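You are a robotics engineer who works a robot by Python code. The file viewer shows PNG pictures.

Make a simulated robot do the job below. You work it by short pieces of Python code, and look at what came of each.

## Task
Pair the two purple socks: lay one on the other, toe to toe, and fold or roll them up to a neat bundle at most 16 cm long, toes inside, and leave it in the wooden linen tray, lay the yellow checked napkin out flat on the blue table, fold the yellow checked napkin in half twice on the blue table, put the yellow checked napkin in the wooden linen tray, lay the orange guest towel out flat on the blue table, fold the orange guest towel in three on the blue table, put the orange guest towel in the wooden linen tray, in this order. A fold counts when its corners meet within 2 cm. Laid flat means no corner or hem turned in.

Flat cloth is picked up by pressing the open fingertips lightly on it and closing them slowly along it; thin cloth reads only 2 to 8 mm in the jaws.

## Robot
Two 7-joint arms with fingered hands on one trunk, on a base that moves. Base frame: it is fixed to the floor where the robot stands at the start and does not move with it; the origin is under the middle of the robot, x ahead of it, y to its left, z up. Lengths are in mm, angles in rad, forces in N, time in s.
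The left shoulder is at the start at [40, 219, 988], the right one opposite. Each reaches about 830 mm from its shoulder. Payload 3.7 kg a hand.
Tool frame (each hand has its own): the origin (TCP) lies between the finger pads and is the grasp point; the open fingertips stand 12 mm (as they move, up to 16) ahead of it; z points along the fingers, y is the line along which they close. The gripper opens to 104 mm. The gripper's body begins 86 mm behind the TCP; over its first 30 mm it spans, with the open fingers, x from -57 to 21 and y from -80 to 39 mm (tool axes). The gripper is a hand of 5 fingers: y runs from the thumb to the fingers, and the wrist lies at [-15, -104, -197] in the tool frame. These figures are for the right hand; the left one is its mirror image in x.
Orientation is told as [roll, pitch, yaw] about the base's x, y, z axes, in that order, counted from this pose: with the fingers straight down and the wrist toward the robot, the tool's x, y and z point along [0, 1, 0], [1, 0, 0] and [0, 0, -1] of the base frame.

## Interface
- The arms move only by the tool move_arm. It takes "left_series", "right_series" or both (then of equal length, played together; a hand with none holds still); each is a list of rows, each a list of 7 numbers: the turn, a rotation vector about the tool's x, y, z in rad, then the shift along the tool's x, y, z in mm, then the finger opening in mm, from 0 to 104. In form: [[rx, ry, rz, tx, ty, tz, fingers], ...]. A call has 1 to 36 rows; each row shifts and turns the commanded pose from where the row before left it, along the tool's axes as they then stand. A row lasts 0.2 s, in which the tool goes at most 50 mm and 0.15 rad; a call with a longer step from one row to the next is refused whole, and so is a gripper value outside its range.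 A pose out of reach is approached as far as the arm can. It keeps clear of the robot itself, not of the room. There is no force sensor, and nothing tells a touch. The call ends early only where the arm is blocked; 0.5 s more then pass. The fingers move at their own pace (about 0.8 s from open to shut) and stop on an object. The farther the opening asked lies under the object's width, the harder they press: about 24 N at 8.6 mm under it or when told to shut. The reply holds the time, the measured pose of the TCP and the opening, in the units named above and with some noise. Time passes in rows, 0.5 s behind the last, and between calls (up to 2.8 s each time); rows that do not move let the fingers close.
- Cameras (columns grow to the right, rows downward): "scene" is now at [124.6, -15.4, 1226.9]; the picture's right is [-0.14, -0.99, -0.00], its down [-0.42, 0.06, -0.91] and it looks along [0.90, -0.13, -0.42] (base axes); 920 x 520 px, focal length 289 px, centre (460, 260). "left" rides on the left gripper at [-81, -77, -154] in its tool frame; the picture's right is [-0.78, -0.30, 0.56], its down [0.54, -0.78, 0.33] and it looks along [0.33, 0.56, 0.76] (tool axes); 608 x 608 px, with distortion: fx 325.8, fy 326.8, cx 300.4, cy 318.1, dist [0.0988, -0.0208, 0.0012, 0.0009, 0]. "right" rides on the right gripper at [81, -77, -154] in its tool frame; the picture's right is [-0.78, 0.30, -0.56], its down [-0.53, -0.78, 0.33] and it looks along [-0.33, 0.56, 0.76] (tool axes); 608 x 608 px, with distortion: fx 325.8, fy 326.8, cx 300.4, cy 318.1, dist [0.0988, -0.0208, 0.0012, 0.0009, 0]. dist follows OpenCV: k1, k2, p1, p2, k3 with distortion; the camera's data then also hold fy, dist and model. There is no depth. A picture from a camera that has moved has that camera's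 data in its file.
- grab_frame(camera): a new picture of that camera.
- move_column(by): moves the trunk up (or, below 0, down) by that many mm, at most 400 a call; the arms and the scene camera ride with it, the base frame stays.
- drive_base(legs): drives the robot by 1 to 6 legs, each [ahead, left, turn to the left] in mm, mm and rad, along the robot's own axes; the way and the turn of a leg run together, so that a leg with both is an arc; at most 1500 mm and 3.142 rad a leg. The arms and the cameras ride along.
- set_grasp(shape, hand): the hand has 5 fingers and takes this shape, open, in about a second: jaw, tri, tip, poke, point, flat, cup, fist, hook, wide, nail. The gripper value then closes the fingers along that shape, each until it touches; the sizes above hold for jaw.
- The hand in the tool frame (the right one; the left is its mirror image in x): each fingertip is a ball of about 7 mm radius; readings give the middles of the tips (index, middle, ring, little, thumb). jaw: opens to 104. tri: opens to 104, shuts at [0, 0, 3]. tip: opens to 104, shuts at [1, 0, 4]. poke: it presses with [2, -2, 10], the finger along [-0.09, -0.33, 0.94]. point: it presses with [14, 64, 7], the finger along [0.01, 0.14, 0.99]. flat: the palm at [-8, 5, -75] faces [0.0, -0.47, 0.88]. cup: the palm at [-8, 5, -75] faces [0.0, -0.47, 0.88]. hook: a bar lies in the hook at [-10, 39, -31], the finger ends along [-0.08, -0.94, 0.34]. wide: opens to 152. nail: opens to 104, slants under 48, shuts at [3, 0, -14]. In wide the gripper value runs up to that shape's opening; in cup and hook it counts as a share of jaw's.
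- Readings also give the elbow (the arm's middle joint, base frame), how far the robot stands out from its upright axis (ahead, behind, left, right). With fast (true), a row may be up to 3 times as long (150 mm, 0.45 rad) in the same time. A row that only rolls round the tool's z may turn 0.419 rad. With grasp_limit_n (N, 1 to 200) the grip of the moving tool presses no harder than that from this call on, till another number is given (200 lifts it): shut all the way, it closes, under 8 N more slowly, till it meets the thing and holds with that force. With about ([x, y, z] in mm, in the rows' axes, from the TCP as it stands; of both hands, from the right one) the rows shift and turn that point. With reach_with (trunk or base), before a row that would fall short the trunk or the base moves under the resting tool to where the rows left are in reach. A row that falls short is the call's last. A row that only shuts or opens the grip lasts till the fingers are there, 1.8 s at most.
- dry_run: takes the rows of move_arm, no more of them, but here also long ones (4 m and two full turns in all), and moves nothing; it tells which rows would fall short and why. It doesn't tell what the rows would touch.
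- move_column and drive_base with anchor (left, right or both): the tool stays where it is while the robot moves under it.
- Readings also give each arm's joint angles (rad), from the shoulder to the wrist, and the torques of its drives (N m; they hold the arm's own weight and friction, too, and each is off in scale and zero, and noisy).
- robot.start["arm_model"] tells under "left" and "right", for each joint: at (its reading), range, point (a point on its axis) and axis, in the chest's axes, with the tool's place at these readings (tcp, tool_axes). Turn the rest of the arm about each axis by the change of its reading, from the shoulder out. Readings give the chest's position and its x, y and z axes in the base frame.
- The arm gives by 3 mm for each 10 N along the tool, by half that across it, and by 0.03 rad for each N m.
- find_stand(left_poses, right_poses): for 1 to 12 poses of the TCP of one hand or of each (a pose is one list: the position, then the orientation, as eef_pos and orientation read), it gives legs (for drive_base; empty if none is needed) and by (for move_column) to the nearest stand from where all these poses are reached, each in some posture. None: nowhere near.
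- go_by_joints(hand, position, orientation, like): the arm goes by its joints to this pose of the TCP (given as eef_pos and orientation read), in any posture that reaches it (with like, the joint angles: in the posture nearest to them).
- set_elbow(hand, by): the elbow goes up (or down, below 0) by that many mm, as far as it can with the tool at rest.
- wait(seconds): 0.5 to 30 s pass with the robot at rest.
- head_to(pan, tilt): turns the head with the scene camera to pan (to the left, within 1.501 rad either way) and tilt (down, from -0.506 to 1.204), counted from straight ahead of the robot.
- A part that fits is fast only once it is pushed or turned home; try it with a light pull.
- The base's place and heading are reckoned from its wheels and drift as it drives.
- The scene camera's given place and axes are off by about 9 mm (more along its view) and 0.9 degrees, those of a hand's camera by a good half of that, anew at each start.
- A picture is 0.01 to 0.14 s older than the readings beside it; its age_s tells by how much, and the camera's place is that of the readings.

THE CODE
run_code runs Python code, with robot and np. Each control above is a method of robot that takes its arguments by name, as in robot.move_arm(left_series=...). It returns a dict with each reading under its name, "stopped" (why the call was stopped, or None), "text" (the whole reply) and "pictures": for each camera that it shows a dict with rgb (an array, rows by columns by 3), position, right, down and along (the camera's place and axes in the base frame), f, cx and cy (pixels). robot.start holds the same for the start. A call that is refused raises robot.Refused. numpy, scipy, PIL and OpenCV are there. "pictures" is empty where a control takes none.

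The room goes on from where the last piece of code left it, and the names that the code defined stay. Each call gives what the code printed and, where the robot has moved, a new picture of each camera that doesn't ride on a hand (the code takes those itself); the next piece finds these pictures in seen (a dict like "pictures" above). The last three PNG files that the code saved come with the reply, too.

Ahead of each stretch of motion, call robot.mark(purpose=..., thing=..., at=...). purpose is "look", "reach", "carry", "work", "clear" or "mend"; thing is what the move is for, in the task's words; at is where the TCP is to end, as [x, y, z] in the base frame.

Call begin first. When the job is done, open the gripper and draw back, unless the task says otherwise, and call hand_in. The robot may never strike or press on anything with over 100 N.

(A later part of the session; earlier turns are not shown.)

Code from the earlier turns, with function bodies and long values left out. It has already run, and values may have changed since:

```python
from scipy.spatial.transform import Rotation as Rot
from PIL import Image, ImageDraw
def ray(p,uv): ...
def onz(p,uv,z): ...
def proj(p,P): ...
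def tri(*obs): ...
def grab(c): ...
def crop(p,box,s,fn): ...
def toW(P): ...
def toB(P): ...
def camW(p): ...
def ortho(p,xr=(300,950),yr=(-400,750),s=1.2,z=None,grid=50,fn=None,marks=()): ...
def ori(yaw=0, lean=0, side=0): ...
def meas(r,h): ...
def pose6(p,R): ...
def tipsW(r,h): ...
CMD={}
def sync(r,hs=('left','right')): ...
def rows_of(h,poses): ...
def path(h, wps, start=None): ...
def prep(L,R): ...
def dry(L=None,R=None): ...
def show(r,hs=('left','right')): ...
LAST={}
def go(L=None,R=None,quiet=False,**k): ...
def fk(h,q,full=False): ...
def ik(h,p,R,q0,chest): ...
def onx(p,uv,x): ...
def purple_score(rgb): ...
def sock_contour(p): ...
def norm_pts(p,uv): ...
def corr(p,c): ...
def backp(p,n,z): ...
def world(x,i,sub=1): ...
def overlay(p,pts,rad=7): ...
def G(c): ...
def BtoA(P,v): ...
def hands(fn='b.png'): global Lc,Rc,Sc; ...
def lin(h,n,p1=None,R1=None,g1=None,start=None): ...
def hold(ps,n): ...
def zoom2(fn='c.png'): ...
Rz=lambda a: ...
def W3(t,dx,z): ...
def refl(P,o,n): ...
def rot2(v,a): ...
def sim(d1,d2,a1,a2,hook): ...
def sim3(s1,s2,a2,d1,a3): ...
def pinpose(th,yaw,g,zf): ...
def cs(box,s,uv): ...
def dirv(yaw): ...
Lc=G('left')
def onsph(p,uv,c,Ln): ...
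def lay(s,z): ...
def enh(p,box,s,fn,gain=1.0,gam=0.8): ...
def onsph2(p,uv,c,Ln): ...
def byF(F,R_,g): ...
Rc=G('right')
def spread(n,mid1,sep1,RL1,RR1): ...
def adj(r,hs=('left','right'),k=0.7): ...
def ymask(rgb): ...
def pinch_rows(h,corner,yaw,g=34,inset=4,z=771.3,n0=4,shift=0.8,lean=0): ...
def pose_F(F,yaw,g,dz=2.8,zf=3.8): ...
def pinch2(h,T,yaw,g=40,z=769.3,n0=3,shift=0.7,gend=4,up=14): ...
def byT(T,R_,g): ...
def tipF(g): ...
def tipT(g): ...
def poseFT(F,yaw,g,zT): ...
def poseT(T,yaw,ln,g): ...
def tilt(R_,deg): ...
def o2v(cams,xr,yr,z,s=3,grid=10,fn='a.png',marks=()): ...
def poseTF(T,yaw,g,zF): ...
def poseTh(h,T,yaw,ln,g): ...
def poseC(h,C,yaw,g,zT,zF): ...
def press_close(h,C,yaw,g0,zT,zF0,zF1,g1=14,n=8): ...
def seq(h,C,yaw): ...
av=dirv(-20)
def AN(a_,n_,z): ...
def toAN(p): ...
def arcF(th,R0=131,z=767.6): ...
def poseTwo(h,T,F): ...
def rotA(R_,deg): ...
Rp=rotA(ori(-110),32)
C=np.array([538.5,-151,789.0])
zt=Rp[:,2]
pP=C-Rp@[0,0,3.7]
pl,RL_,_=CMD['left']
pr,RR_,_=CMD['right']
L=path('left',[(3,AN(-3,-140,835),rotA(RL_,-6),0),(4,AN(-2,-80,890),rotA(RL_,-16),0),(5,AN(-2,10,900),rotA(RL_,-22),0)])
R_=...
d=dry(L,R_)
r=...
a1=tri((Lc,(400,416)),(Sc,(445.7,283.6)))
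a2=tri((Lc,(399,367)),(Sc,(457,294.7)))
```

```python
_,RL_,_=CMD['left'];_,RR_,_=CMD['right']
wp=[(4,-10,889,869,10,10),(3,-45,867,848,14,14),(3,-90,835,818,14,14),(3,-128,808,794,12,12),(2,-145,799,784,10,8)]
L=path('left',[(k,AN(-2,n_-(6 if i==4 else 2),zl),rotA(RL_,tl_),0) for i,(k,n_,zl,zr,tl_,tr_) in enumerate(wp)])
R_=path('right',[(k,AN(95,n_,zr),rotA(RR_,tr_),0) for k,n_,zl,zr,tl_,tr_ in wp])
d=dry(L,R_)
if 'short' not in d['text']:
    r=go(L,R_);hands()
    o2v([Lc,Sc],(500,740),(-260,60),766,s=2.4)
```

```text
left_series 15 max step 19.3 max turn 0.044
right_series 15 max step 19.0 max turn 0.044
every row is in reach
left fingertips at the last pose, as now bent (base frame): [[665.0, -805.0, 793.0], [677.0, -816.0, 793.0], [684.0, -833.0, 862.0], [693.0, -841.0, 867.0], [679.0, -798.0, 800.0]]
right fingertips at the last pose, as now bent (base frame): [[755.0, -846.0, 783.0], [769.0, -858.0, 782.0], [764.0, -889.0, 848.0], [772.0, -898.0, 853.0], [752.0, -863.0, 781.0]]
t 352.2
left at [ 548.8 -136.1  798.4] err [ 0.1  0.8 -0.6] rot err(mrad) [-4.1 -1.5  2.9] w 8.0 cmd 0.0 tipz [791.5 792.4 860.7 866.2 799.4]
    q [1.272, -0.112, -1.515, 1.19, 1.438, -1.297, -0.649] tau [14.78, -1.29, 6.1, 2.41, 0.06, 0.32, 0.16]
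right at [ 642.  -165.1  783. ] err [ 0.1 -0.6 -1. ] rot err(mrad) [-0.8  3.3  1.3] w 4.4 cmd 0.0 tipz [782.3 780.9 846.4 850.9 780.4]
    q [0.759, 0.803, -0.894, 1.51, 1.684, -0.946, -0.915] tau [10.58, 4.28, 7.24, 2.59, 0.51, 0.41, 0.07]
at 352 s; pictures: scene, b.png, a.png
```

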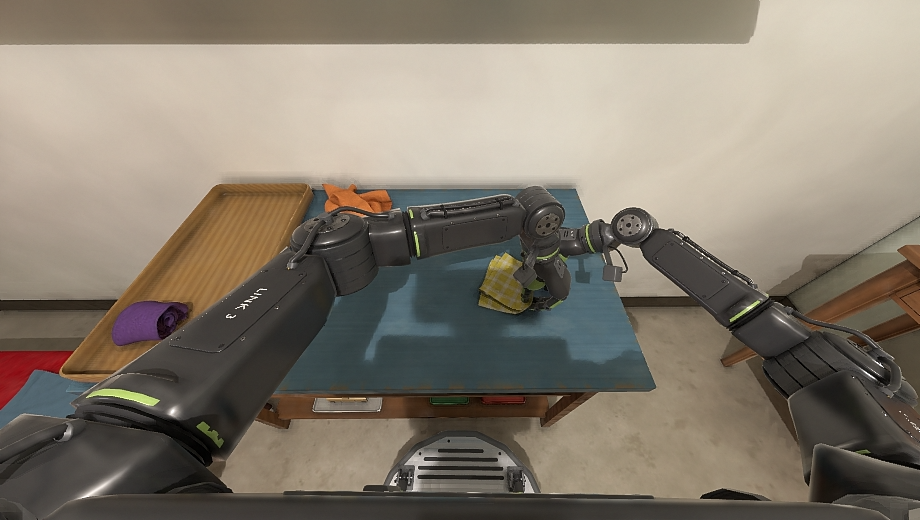

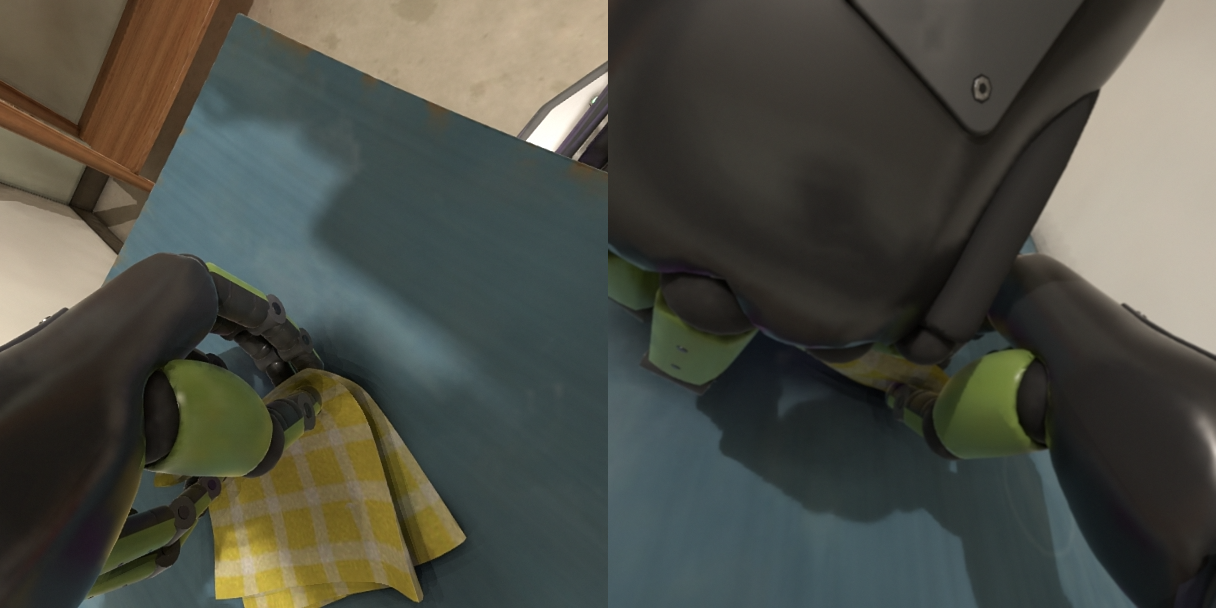

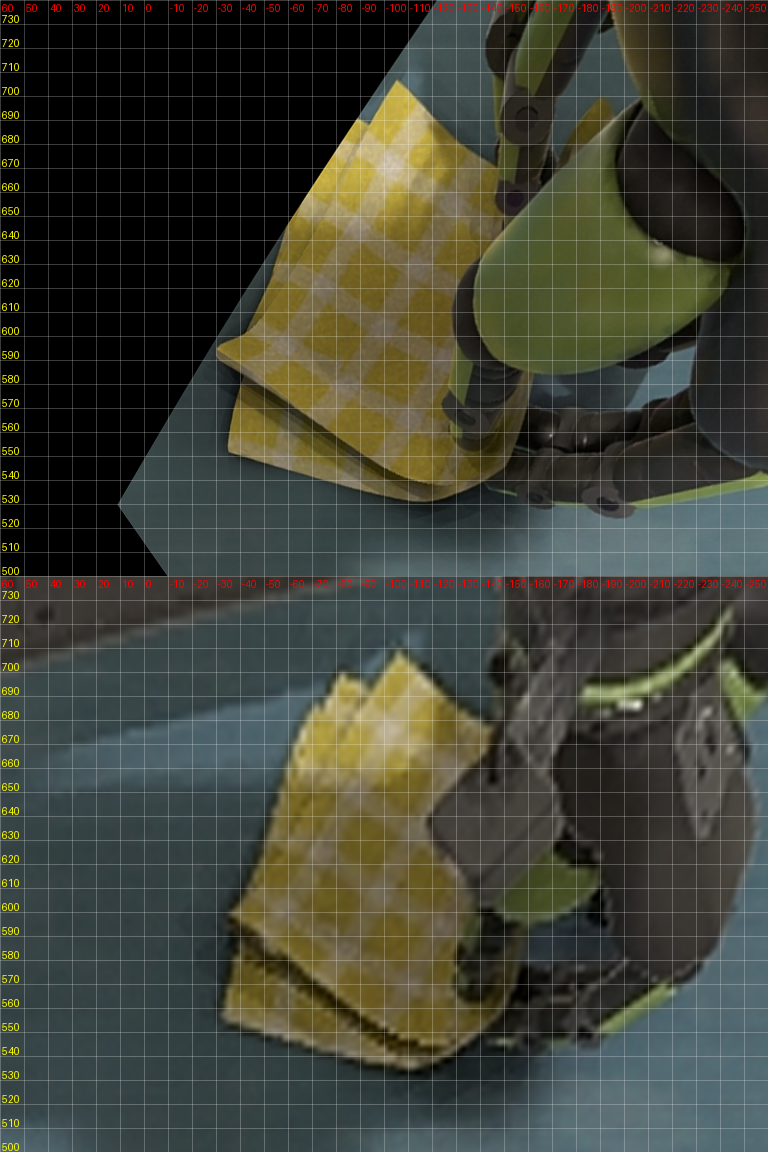

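```python
pr,RR_,_=CMD['right'];zt=RR_[:,2]
R_=path('right',[(3,pr+[0,0,1],None,34),(5,pr-zt*52+22*av,rotA(RR_,-6),40)])
d=dry(R=R_)
if 'short' not in d['text']:
    r=go(R=R_);hands()
    o2v([Lc,Rc,Sc],(520,740),(-240,-10),780,s=2.2)
```

```text
right_series 8 max step 15.2 max turn 0.021
every row is in reach
right fingertips at the last pose, as now bent (base frame): [[765.0, -869.0, 833.0], [779.0, -881.0, 832.0], [779.0, -907.0, 900.0], [787.0, -915.0, 905.0], [762.0, -886.0, 833.0]]
t 355.0
right at [ 659.1 -183.3  835. ] err [ 0.4 -0.7  0.2] rot err(mrad) [ 1.1  3.7 -1.9] w 40.6 cmd 40.0 tipz [833.4 834.3 888.5 894.5 828.8]
    q [0.923, 0.799, -0.909, 1.491, 1.637, -1.119, -0.794] tau [12.03, 3.94, 7.34, 1.76, 0.56, 0.39, 0.0]
at 355 s; pictures: scene, b.png, a.png
```

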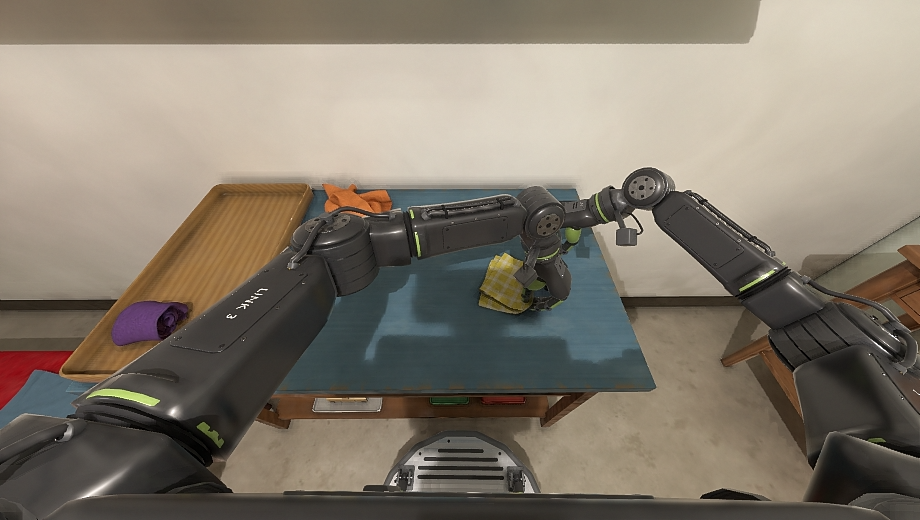

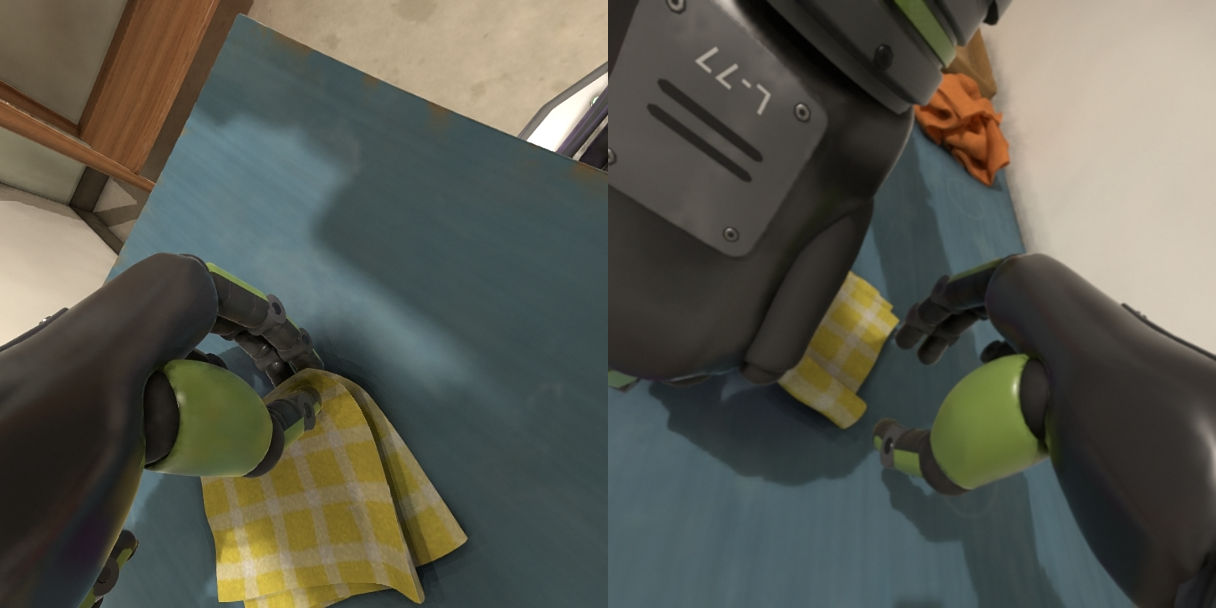

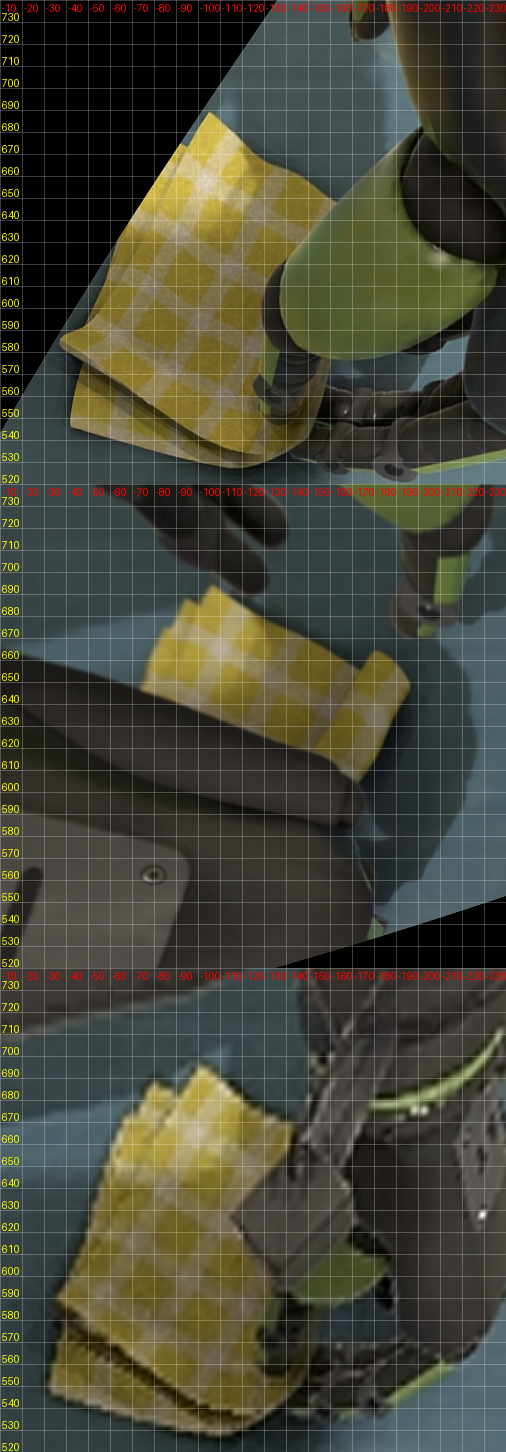

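```python
enh(Rc,(150,255,310,445),6,'a.png',gain=1.4)
print(Rc['position'],Lc['position'])
print('LT',tri((Lc,(219,601)),(Rc,(290,320))))
```

```text
[ 553.9 -238.3  977.6] [ 475.5 -100.   958.8]
LT (array([ 694.9, -104.8,  775.8]), [1.0, 1.0])
at 355 s; pictures: a.png
```

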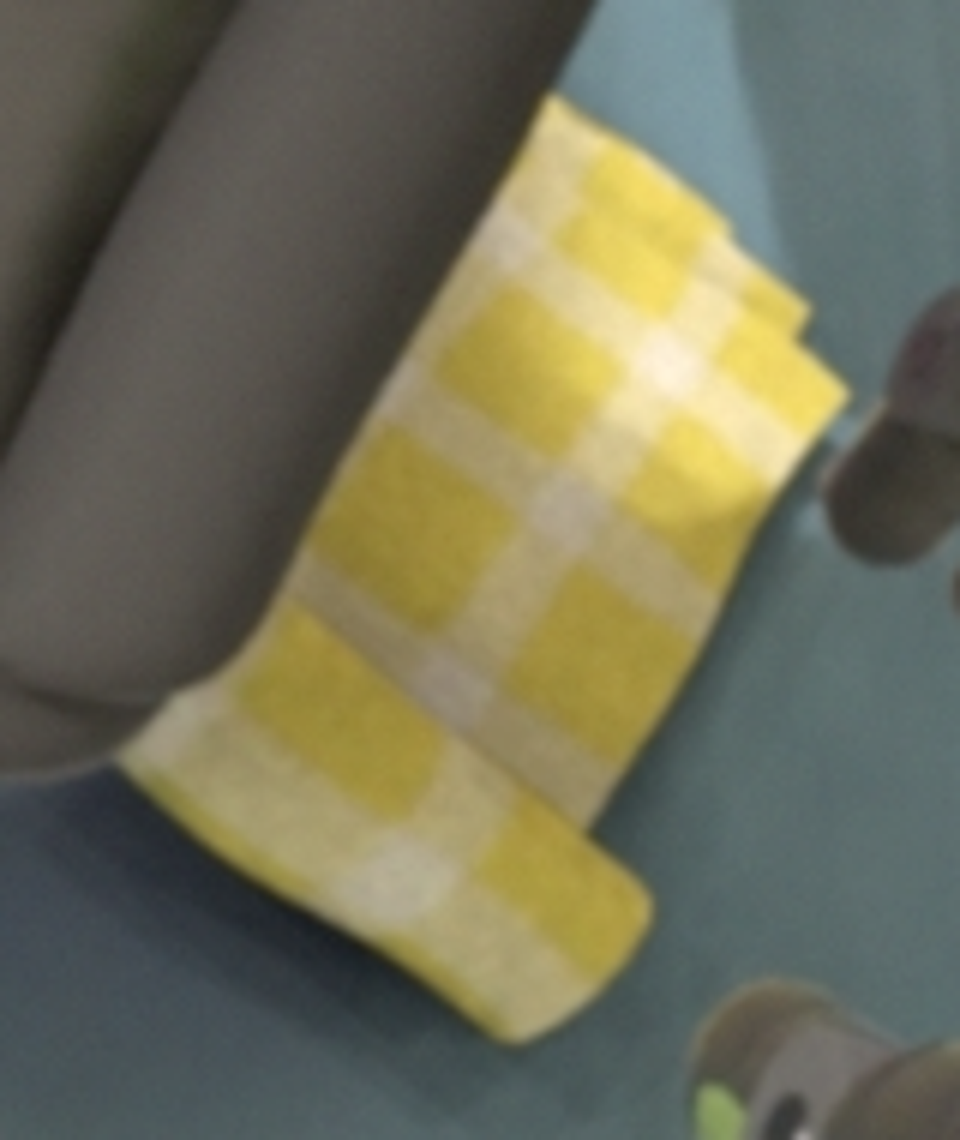

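```python
hands()
print(CMD)
```

```text
{'left': (array([ 548.7, -136.9,  799. ]), array([[ 0.9, -0.3,  0.1],
       [-0.3, -0.9,  0.3],
       [-0. , -0.3, -0.9]]), np.float64(0.0)), 'right': (array([ 658.7, -182.5,  834.8]), array([[-0.9,  0.3,  0. ],
       [ 0.3,  0.9,  0.1],
       [-0. ,  0.1, -1. ]]), np.float64(40.0))}
at 355 s; pictures: b.png
```

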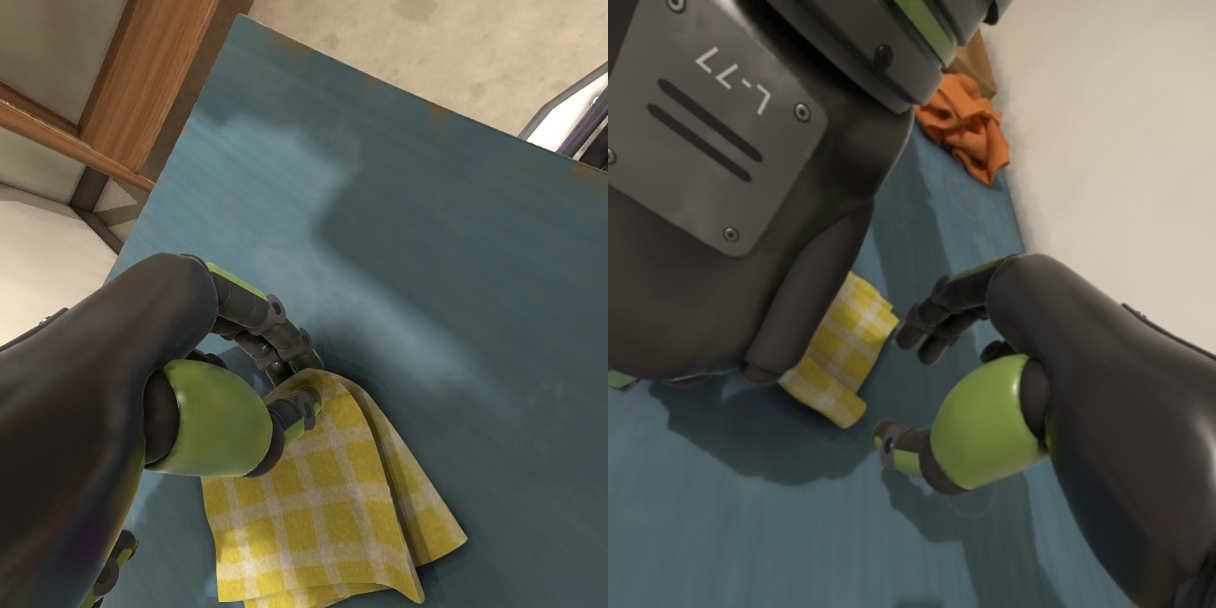

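```python
Image.fromarray(Sc['rgb']).resize((1840,1040),Image.BICUBIC).save('s.png')
enh(Rc,(150,250,320,450),5,'a.png',1.3)
print(Sc['position'],Rc['position'],Lc['position'])
```

```text
[ 237.     5.6 1325.8] [ 553.9 -238.3  977.6] [ 475.5 -100.   958.8]
at 355 s; pictures: s.png, a.png
```

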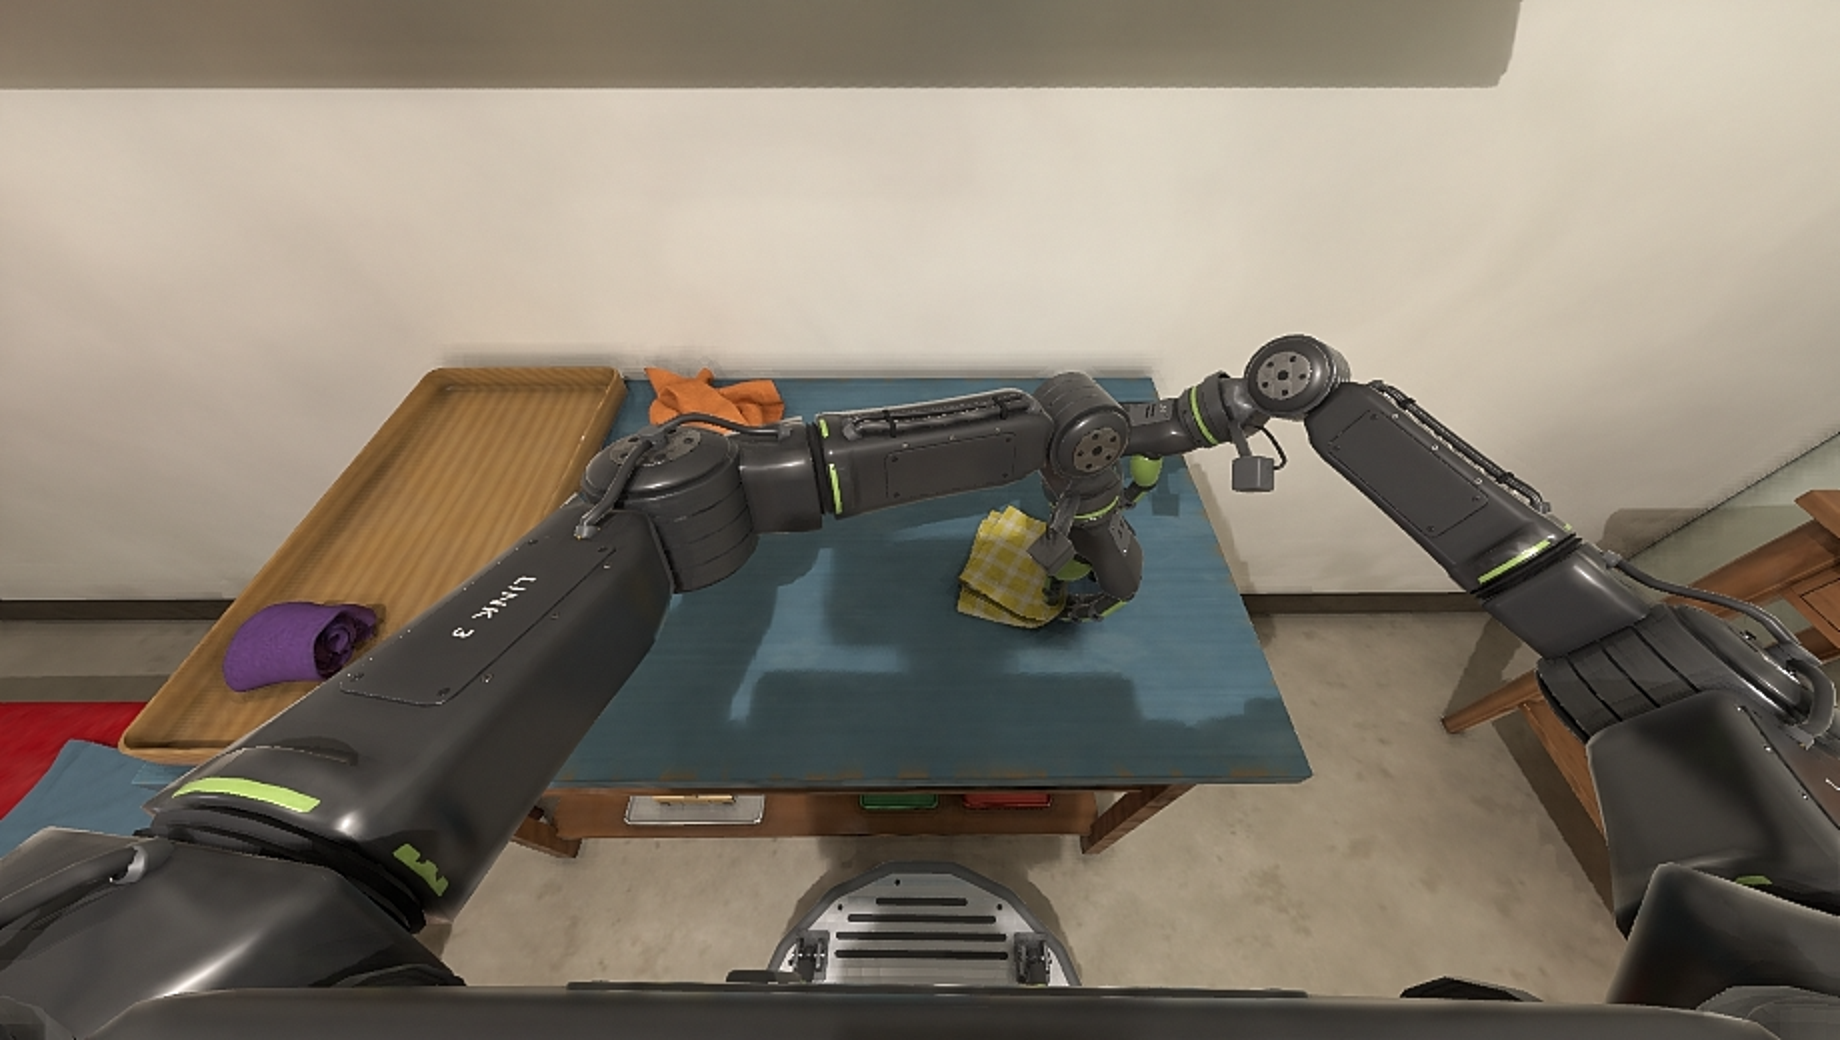

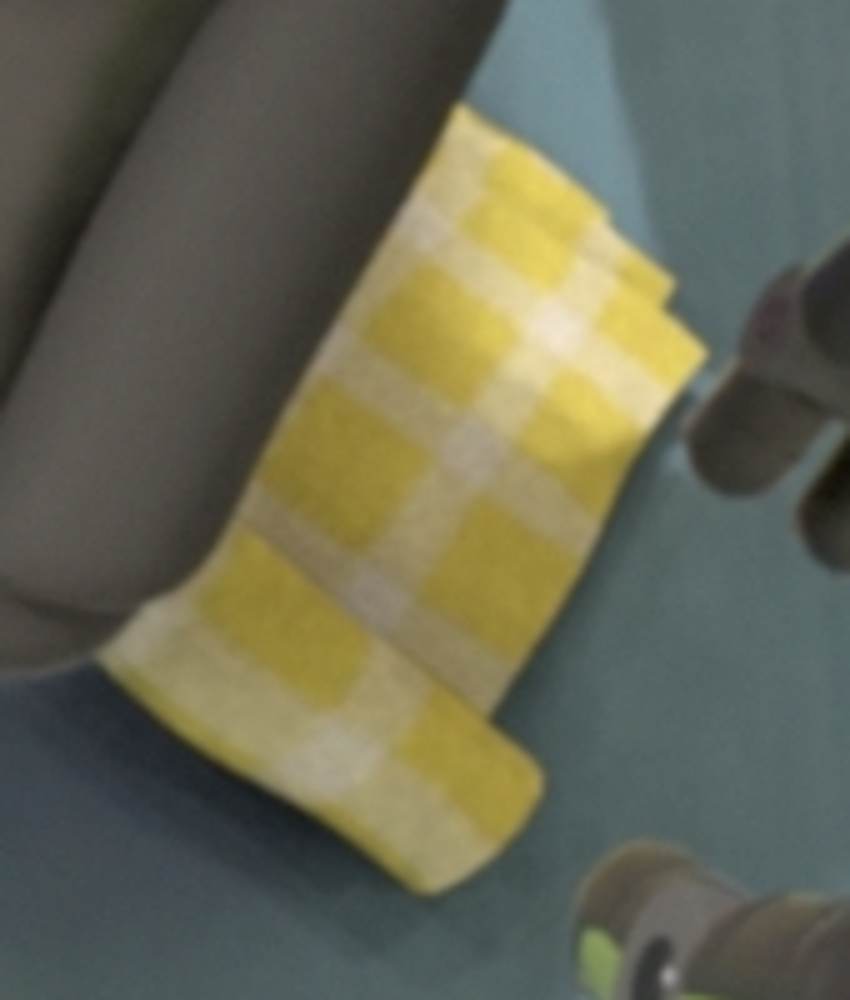

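```python
box=(150,250,320,450)
pts={'c5hem':(455,862),'c5s1':(335,760),'c5s2':(150,632),'top_end':(543,780),'right_end':(425,895),'c3s1':(378,598),'c3s2':(240,500),'c2s1':(470,452),'c2s2':(330,352),'c1s1':(555,325),'c1s2':(415,220),'LT':(708,355)}
for z in (765,775,785,795,805):
    Q={k:onz(Rc,cs(box,5,v),z) for k,v in pts.items()}
    print(z,{k:tuple(np.round(v[:2]).astype(int)) for k,v in Q.items() if k in('c5hem','c5s1','top_end','right_end','c3s1','LT')})
    print('   pitch c5 %.1f c3 %.1f c2 %.1f c1 %.1f | c5 hem %.1f'%tuple(np.linalg.norm(Q[a]-Q[b]) for a,b in [('c5s1','c5s2'),('c3s1','c3s2'),('c2s1','c2s2'),('c1s1','c1s2'),('c5hem','c5s1')]))
print(tipsW(LAST['r'],'right').round(),tipsW(LAST['r'],'left').round())
print(meas(LAST['r'],'right'),meas(LAST['r'],'left'))
enh(Lc,(180,330,490,608),4,'a.png',1.3)
enh(Sc,(465,240,585,325),10,'s.png',1.2)
```

```text
765 {'c5hem': (np.int64(659), np.int64(-189)), 'c5s1': (np.int64(641), np.int64(-177)), 'top_end': (np.int64(673), np.int64(-177)), 'right_end': (np.int64(655), np.int64(-194)), 'c3s1': (np.int64(645), np.int64(-154)), 'LT': (np.int64(705), np.int64(-97))}
   pitch c5 30.0 c3 24.0 c2 26.5 c1 29.1 | c5 hem 22.0
775 {'c5hem': (np.int64(654), np.int64(-192)), 'c5s1': (np.int64(637), np.int64(-180)), 'top_end': (np.int64(667), np.int64(-180)), 'right_end': (np.int64(650), np.int64(-196)), 'c3s1': (np.int64(641), np.int64(-158)), 'LT': (np.int64(698), np.int64(-104))}
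   pitch c5 28.6 c3 22.9 c2 25.2 c1 27.8 | c5 hem 21.0
785 {'c5hem': (np.int64(650), np.int64(-194)), 'c5s1': (np.int64(633), np.int64(-183)), 'top_end': (np.int64(662), np.int64(-183)), 'right_end': (np.int64(646), np.int64(-198)), 'c3s1': (np.int64(637), np.int64(-162)), 'LT': (np.int64(691), np.int64(-111))}
   pitch c5 27.1 c3 21.7 c2 24.0 c1 26.4 | c5 hem 20.0
795 {'c5hem': (np.int64(645), np.int64(-196)), 'c5s1': (np.int64(629), np.int64(-186)), 'top_end': (np.int64(656), np.int64(-186)), 'right_end': (np.int64(641), np.int64(-200)), 'c3s1': (np.int64(632), np.int64(-166)), 'LT': (np.int64(684), np.int64(-117))}
   pitch c5 25.7 c3 20.6 c2 22.7 c1 25.0 | c5 hem 18.9
805 {'c5hem': (np.int64(640), np.int64(-199)), 'c5s1': (np.int64(625), np.int64(-189)), 'top_end': (np.int64(651), np.int64(-188)), 'right_end': (np.int64(636), np.int64(-202)), 'c3s1': (np.int64(628), np.int64(-170)), 'LT': (np.int64(677), np.int64(-124))}
   pitch c5 24.3 c3 19.5 c2 21.5 c1 23.7 | c5 hem 17.9
[[ 660. -154.  833.]
 [ 677. -161.  834.]
 [ 677. -203.  888.]
 [ 688. -210.  895.]
 [ 650. -209.  829.]] [[ 538. -144.  792.]
 [ 555. -149.  793.]
 [ 566. -164.  862.]
 [ 577. -168.  867.]
 [ 550. -133.  800.]]
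(array([ 659.1, -183.3,  835. ]), array([[-0.9,  0.3,  0. ],
       [ 0.3,  0.9,  0.1],
       [ 0. ,  0.1, -1. ]]), 40.6) (array([ 548.7, -138.2,  799.4]), array([[ 0.9, -0.3,  0.1],
       [-0.3, -0.9,  0.3],
       [ 0. , -0.3, -0.9]]), 8.0)
at 355 s; pictures: a.png, s.png
```

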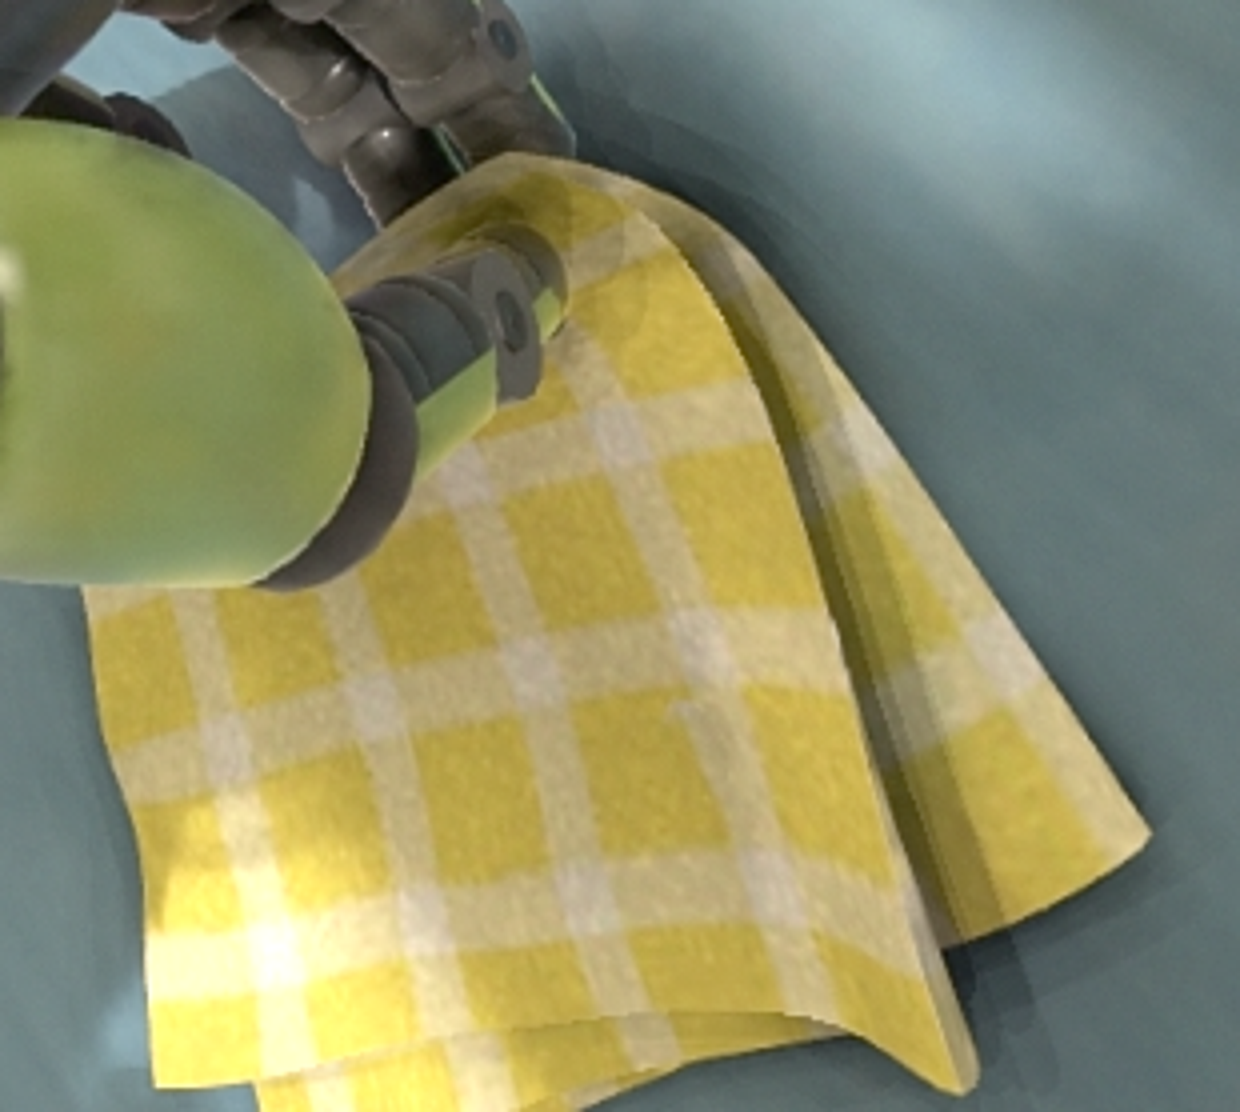

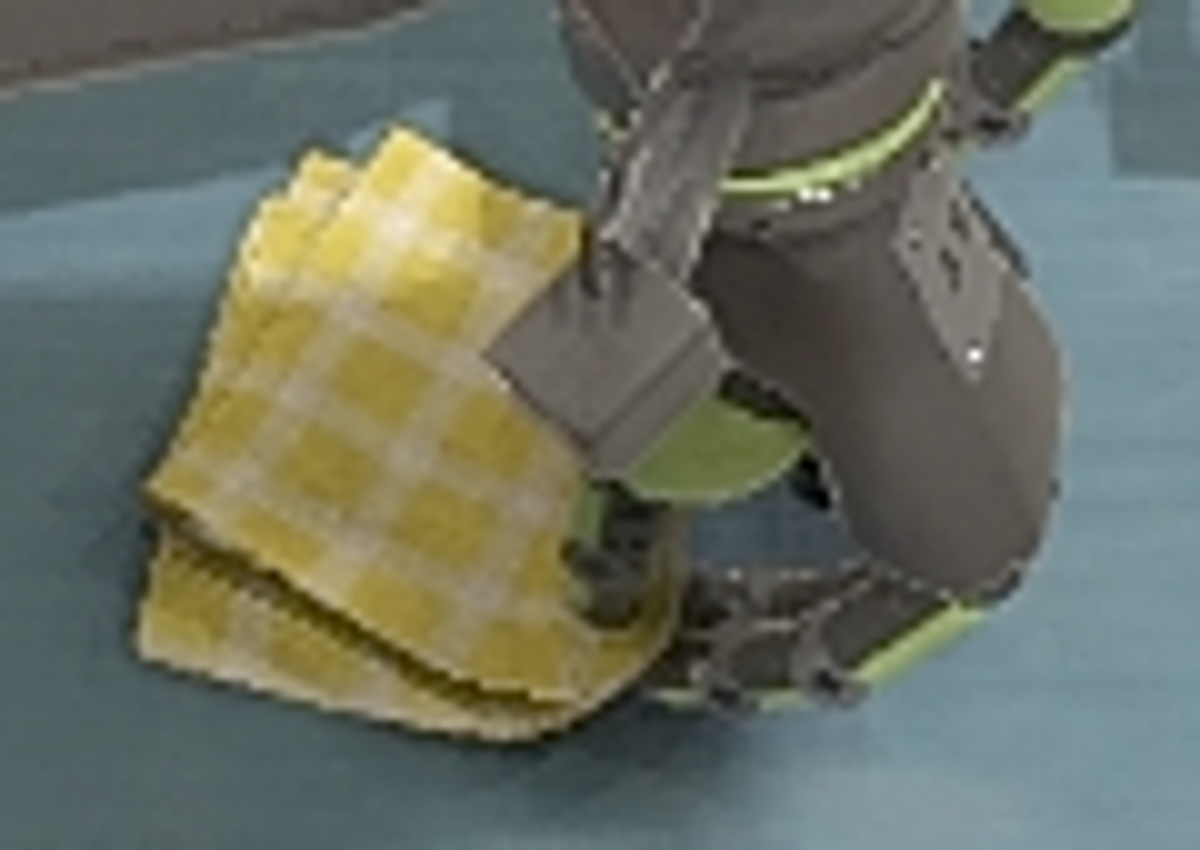

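```python
Lp=path('left',[(4,(560,-124,858),rotA(ori(-105,0,-18),8),0),(4,(570,-85,925),ori(-85,0,-36),0),(6,(525,20,950),ori(-50,0,-43),0)])
Rp=path('right',[(4,(668,-225,890),ori(65,18),40),(10,(600,-260,910),ori(50,30),40)])
d=dry(hold(Lp,2),hold(Rp,2))
def leanF(R_,yaw,deg): # body tips toward dirv(yaw)
    return Rot.from_rotvec(dirv(yaw+90)*np.radians(deg)).as_matrix()@R_
d0=dirv(-50);H0=np.array([525,20,950.])
lay=[(3,H0+d0*35+[0,0,-28],leanF(ori(-50,0,-43),-50,5),0),(3,H0+d0*90+[0,0,-70],leanF(ori(-50,0,-43),-50,12),0),(3,H0+d0*150+[0,0,-115],leanF(ori(-50,0,-43),-50,20),0),(3,H0+d0*200+[0,0,-152],leanF(ori(-50,0,-43),-50,25),0)]
L2=path('left',lay,start=Lp[-1])
d=dry(Lp+L2,None)
```

```text
left_series 16 max step 24.0 max turn 0.128
right_series 16 max step 21.6 max turn 0.055
every row is in reach
left fingertips at the last pose, as now bent (base frame): [[702.0, -659.0, 953.0], [713.0, -655.0, 941.0], [763.0, -621.0, 980.0], [774.0, -615.0, 976.0], [702.0, -642.0, 950.0]]
right fingertips at the last pose, as now bent (base frame): [[703.0, -915.0, 921.0], [712.0, -931.0, 921.0], [670.0, -975.0, 955.0], [671.0, -987.0, 960.0], [666.0, -948.0, 894.0]]
left_series 26 max step 25.7 max turn 0.128
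left hand would fall short: row 25, 26 (row 25: the arm is stretched; short by 5.0 mm and 0.0 rad; the last pose is in reach with the trunk moved by -150.0 mm; with reach_with the robot looks for a place from which the rows are in reach)
left fingertips at the last pose, as now bent (base frame): [[773.0, -847.0, 797.0], [782.0, -838.0, 786.0], [838.0, -820.0, 827.0], [848.0, -813.0, 824.0], [773.0, -830.0, 801.0]]
at 355 s; pictures: scene
```

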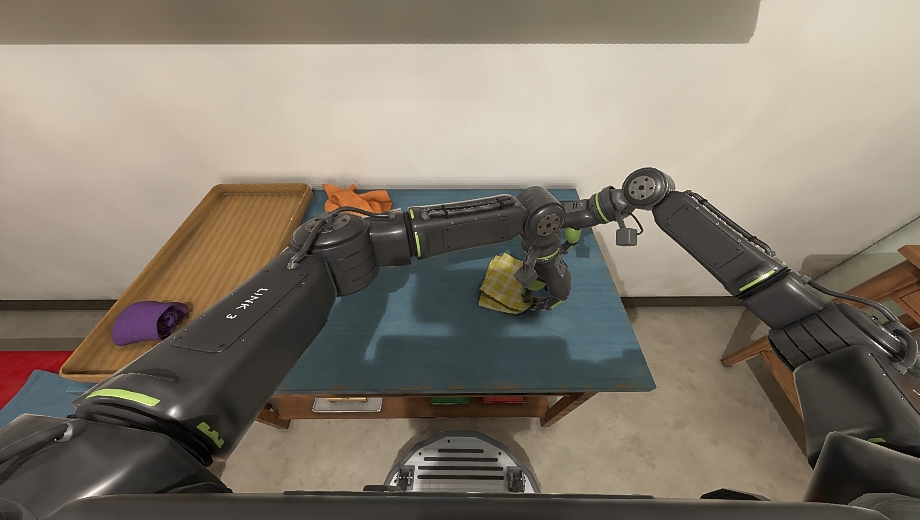

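```python
H0=np.array([478,95,952.]);RH=ori(-45,0,-43);d0=dirv(-45)
Lp=path('left',[(4,(560,-124,858),rotA(ori(-105,0,-18),8),0),(4,(562,-75,930),ori(-85,0,-36),0),(8,H0,RH,0)])
Rp=path('right',[(4,(668,-225,890),ori(65,18),40),(12,(590,-200,920),ori(60,35),40)])
lay=[(3,H0+d0*35+[0,0,-28],leanF(RH,-45,5),0),(3,H0+d0*90+[0,0,-70],leanF(RH,-45,12),0),(3,H0+d0*150+[0,0,-115],leanF(RH,-45,20),0),(3,H0+d0*200+[0,0,-152],leanF(RH,-45,25),0)]
d=dry(Lp+path('left',lay,start=Lp[-1]),hold(Rp,12))
if 'short' not in d['text']:
    robot.mark(purpose='mend',thing='yellow checked napkin',at=list(toB(H0)))
    r=go(hold(Lp,2),hold(Rp,2));hands()
```

```text
left_series 28 max step 29.8 max turn 0.128
right_series 28 max step 22.5 max turn 0.055
every row is in reach
left fingertips at the last pose, as now bent (base frame): [[770.0, -754.0, 799.0], [779.0, -744.0, 788.0], [833.0, -722.0, 829.0], [843.0, -714.0, 825.0], [769.0, -737.0, 802.0]]
right fingertips at the last pose, as now bent (base frame): [[709.0, -853.0, 933.0], [720.0, -867.0, 933.0], [684.0, -919.0, 962.0], [687.0, -931.0, 966.0], [680.0, -890.0, 902.0]]
t 359.0
left at [477.4  95.3 953. ] err [-0.6  0.3  1. ] rot err(mrad) [-3.9  5.3 -2.6] w 7.8 cmd 0.0 tipz [955.9 944.5 982.5 978.6 951.7]
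    q [1.086, 1.1, -1.131, 2.093, 1.997, -0.916, 0.227] tau [9.9, 3.84, 6.13, 1.84, 0.41, 0.57, 0.02]
right at [ 591.6 -198.1  920.6] err [1.6 1.9 0.6] rot err(mrad) [-2.2  6.   4.7] w 40.6 cmd 40.0 tipz [932.2 932.8 961.8 965.6 902.3]
    q [0.422, 1.192, -0.532, 1.925, 2.155, -0.634, -1.009] tau [7.44, 7.4, 7.95, 1.72, 0.51, 0.48, 0.04]
at 360 s; pictures: scene, b.png
```

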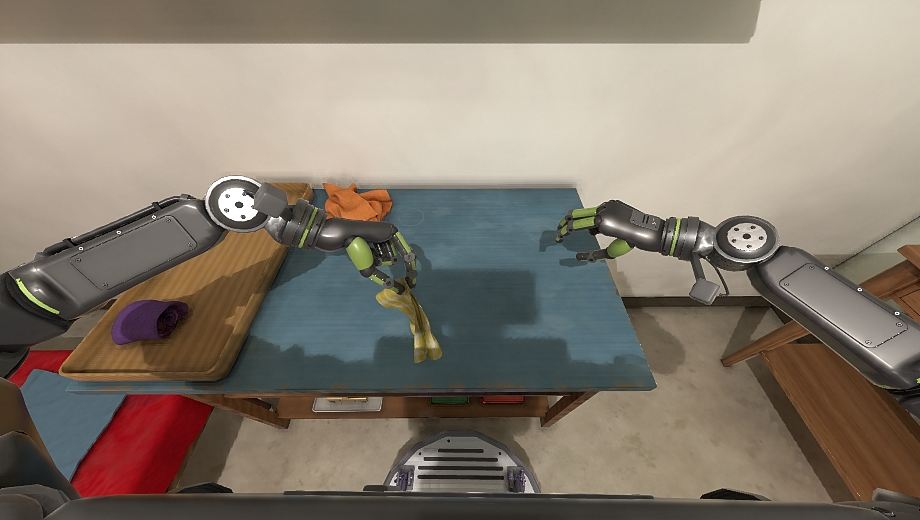

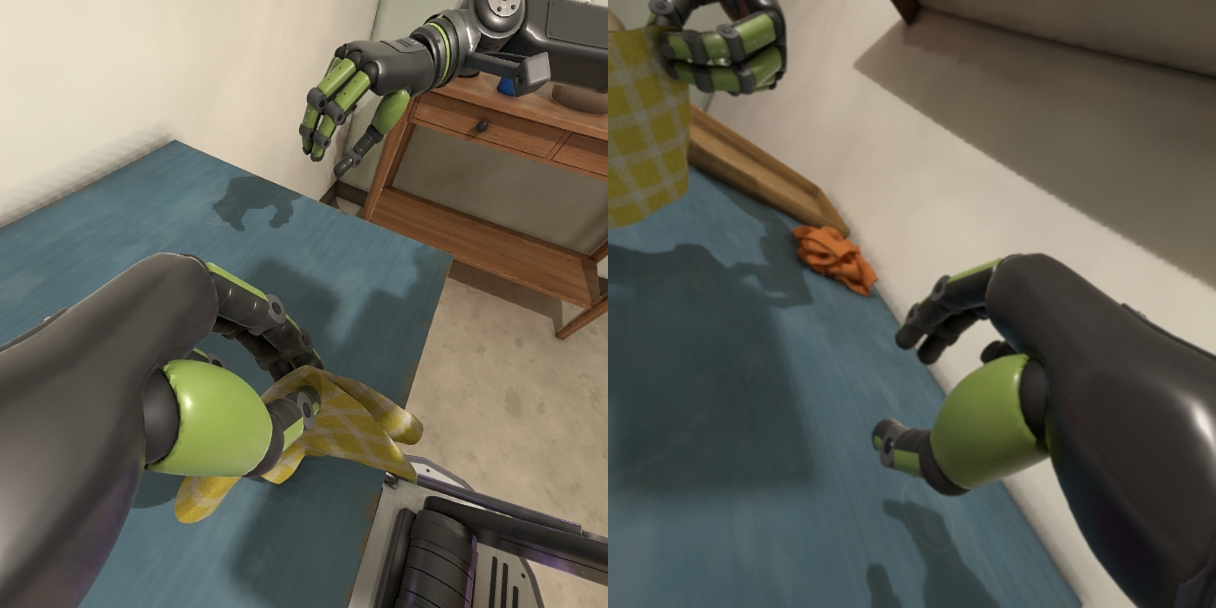

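```python
enh(Lc,(160,340,450,550),4,'a.png',1.4)
enh(Sc,(360,260,460,380),9,'s.png',1.3)
enh(Rc,(0,0,150,250),4,'c.png',1.4)
```

```text
at 360 s; pictures: a.png, s.png, c.png
```

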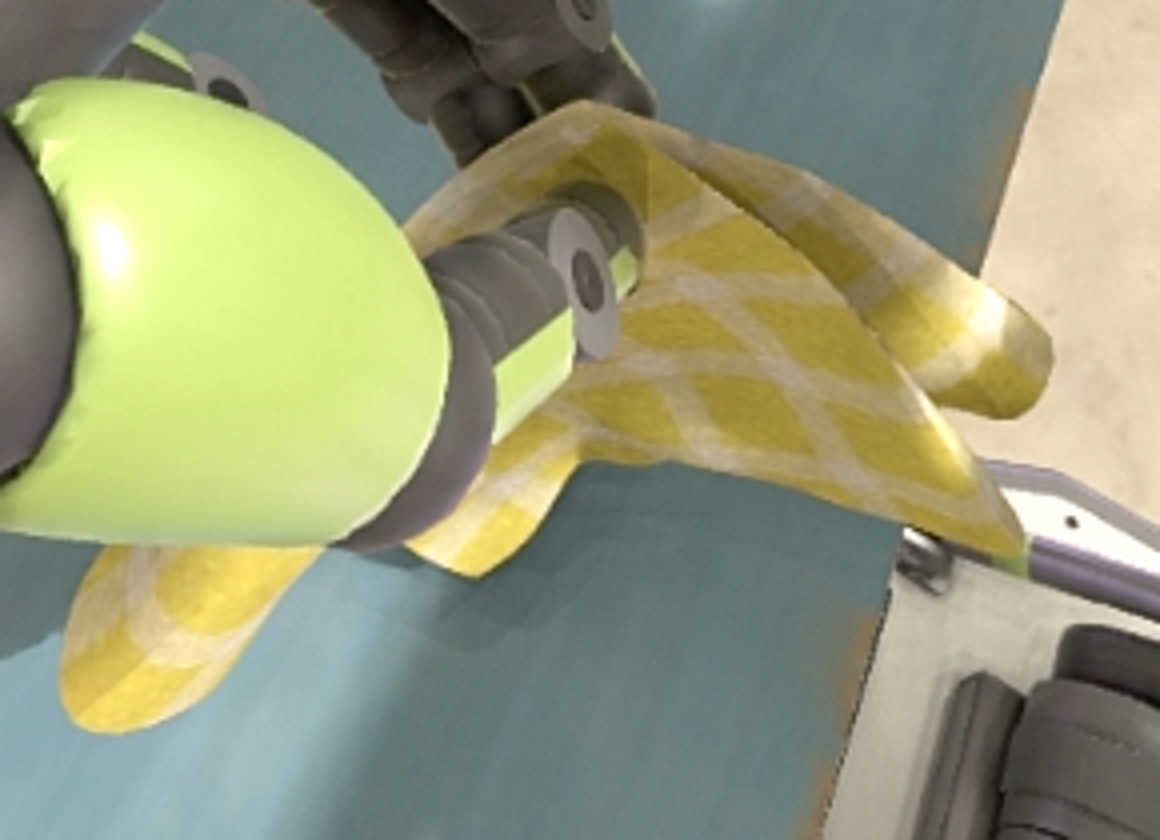

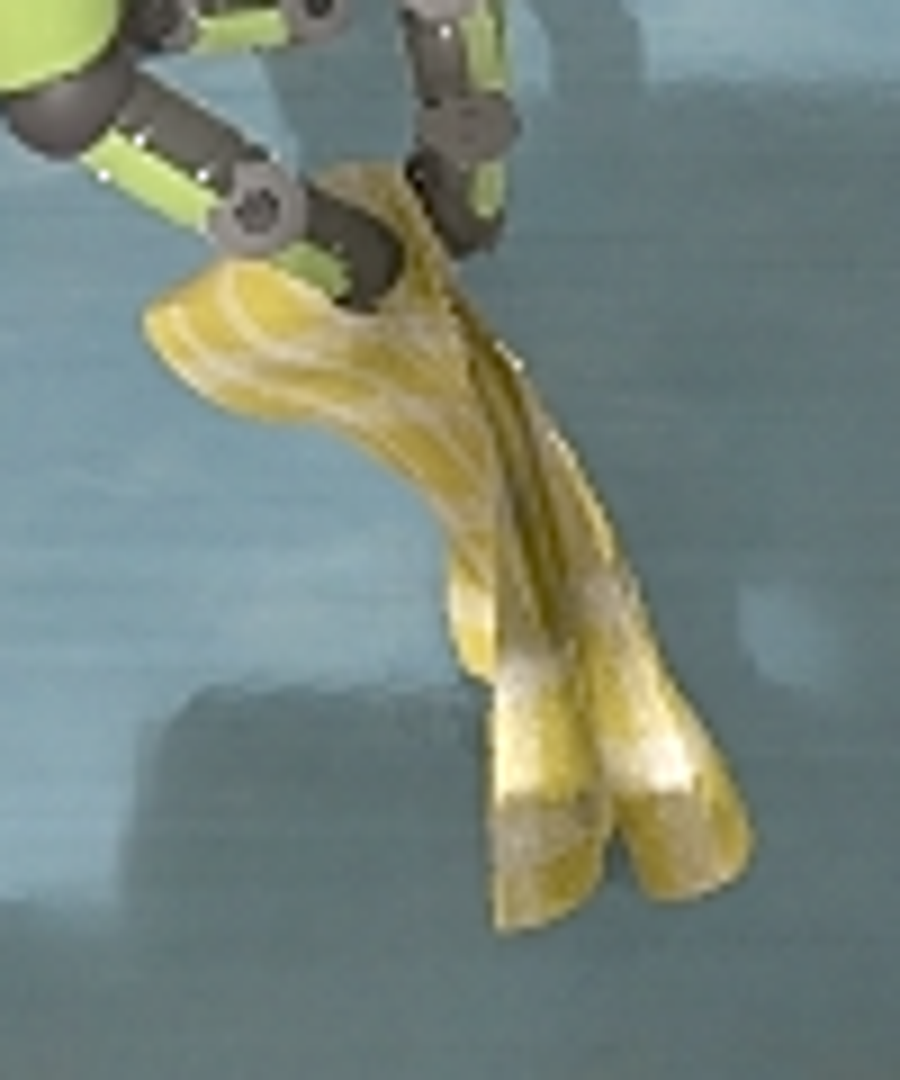

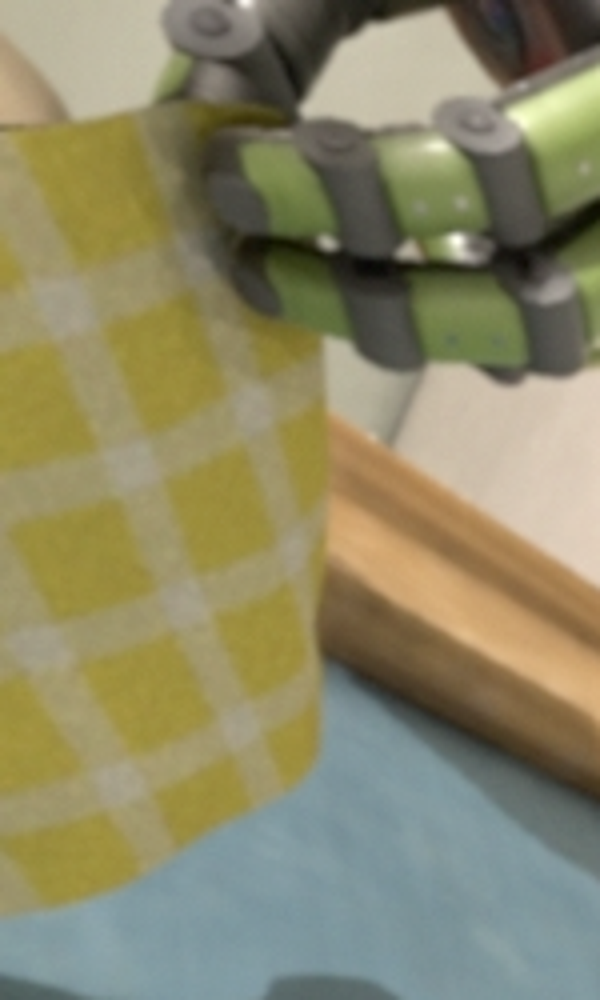

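```python
bl=(160,340,450,550);bs=(360,260,460,380)
P0=meas(r,'left')[0]
for nm,a,b in [('bottom',(478,575),(490,682)),('upper near',(1020,555),(502,930)),('lower near',(1045,375),(735,880)),('crest',(100,730),(145,320))]:
    X,e=tri((Lc,cs(bl,4,a)),(Sc,cs(bs,9,b)))
    v=X-P0;print(nm,X.round(),e,'fwd %.0f side %.0f down %.0f len %.0f'%(v@d0,v@dirv(45),-v[2],np.linalg.norm(v)))
```

```text
bottom [472. 100. 780.] [3.2, 3.2] fwd -7 side -0 down 173 len 173
upper near [387.  75. 876.] [0.6, 0.6] fwd -49 side -78 down 77 len 120
lower near [393.  38. 876.] [3.7, 3.7] fwd -19 side -100 down 77 len 127
crest [509. 164. 870.] [3.4, 3.4] fwd -26 side 71 down 83 len 112
at 360 s; pictures: none, as the robot has not moved
```

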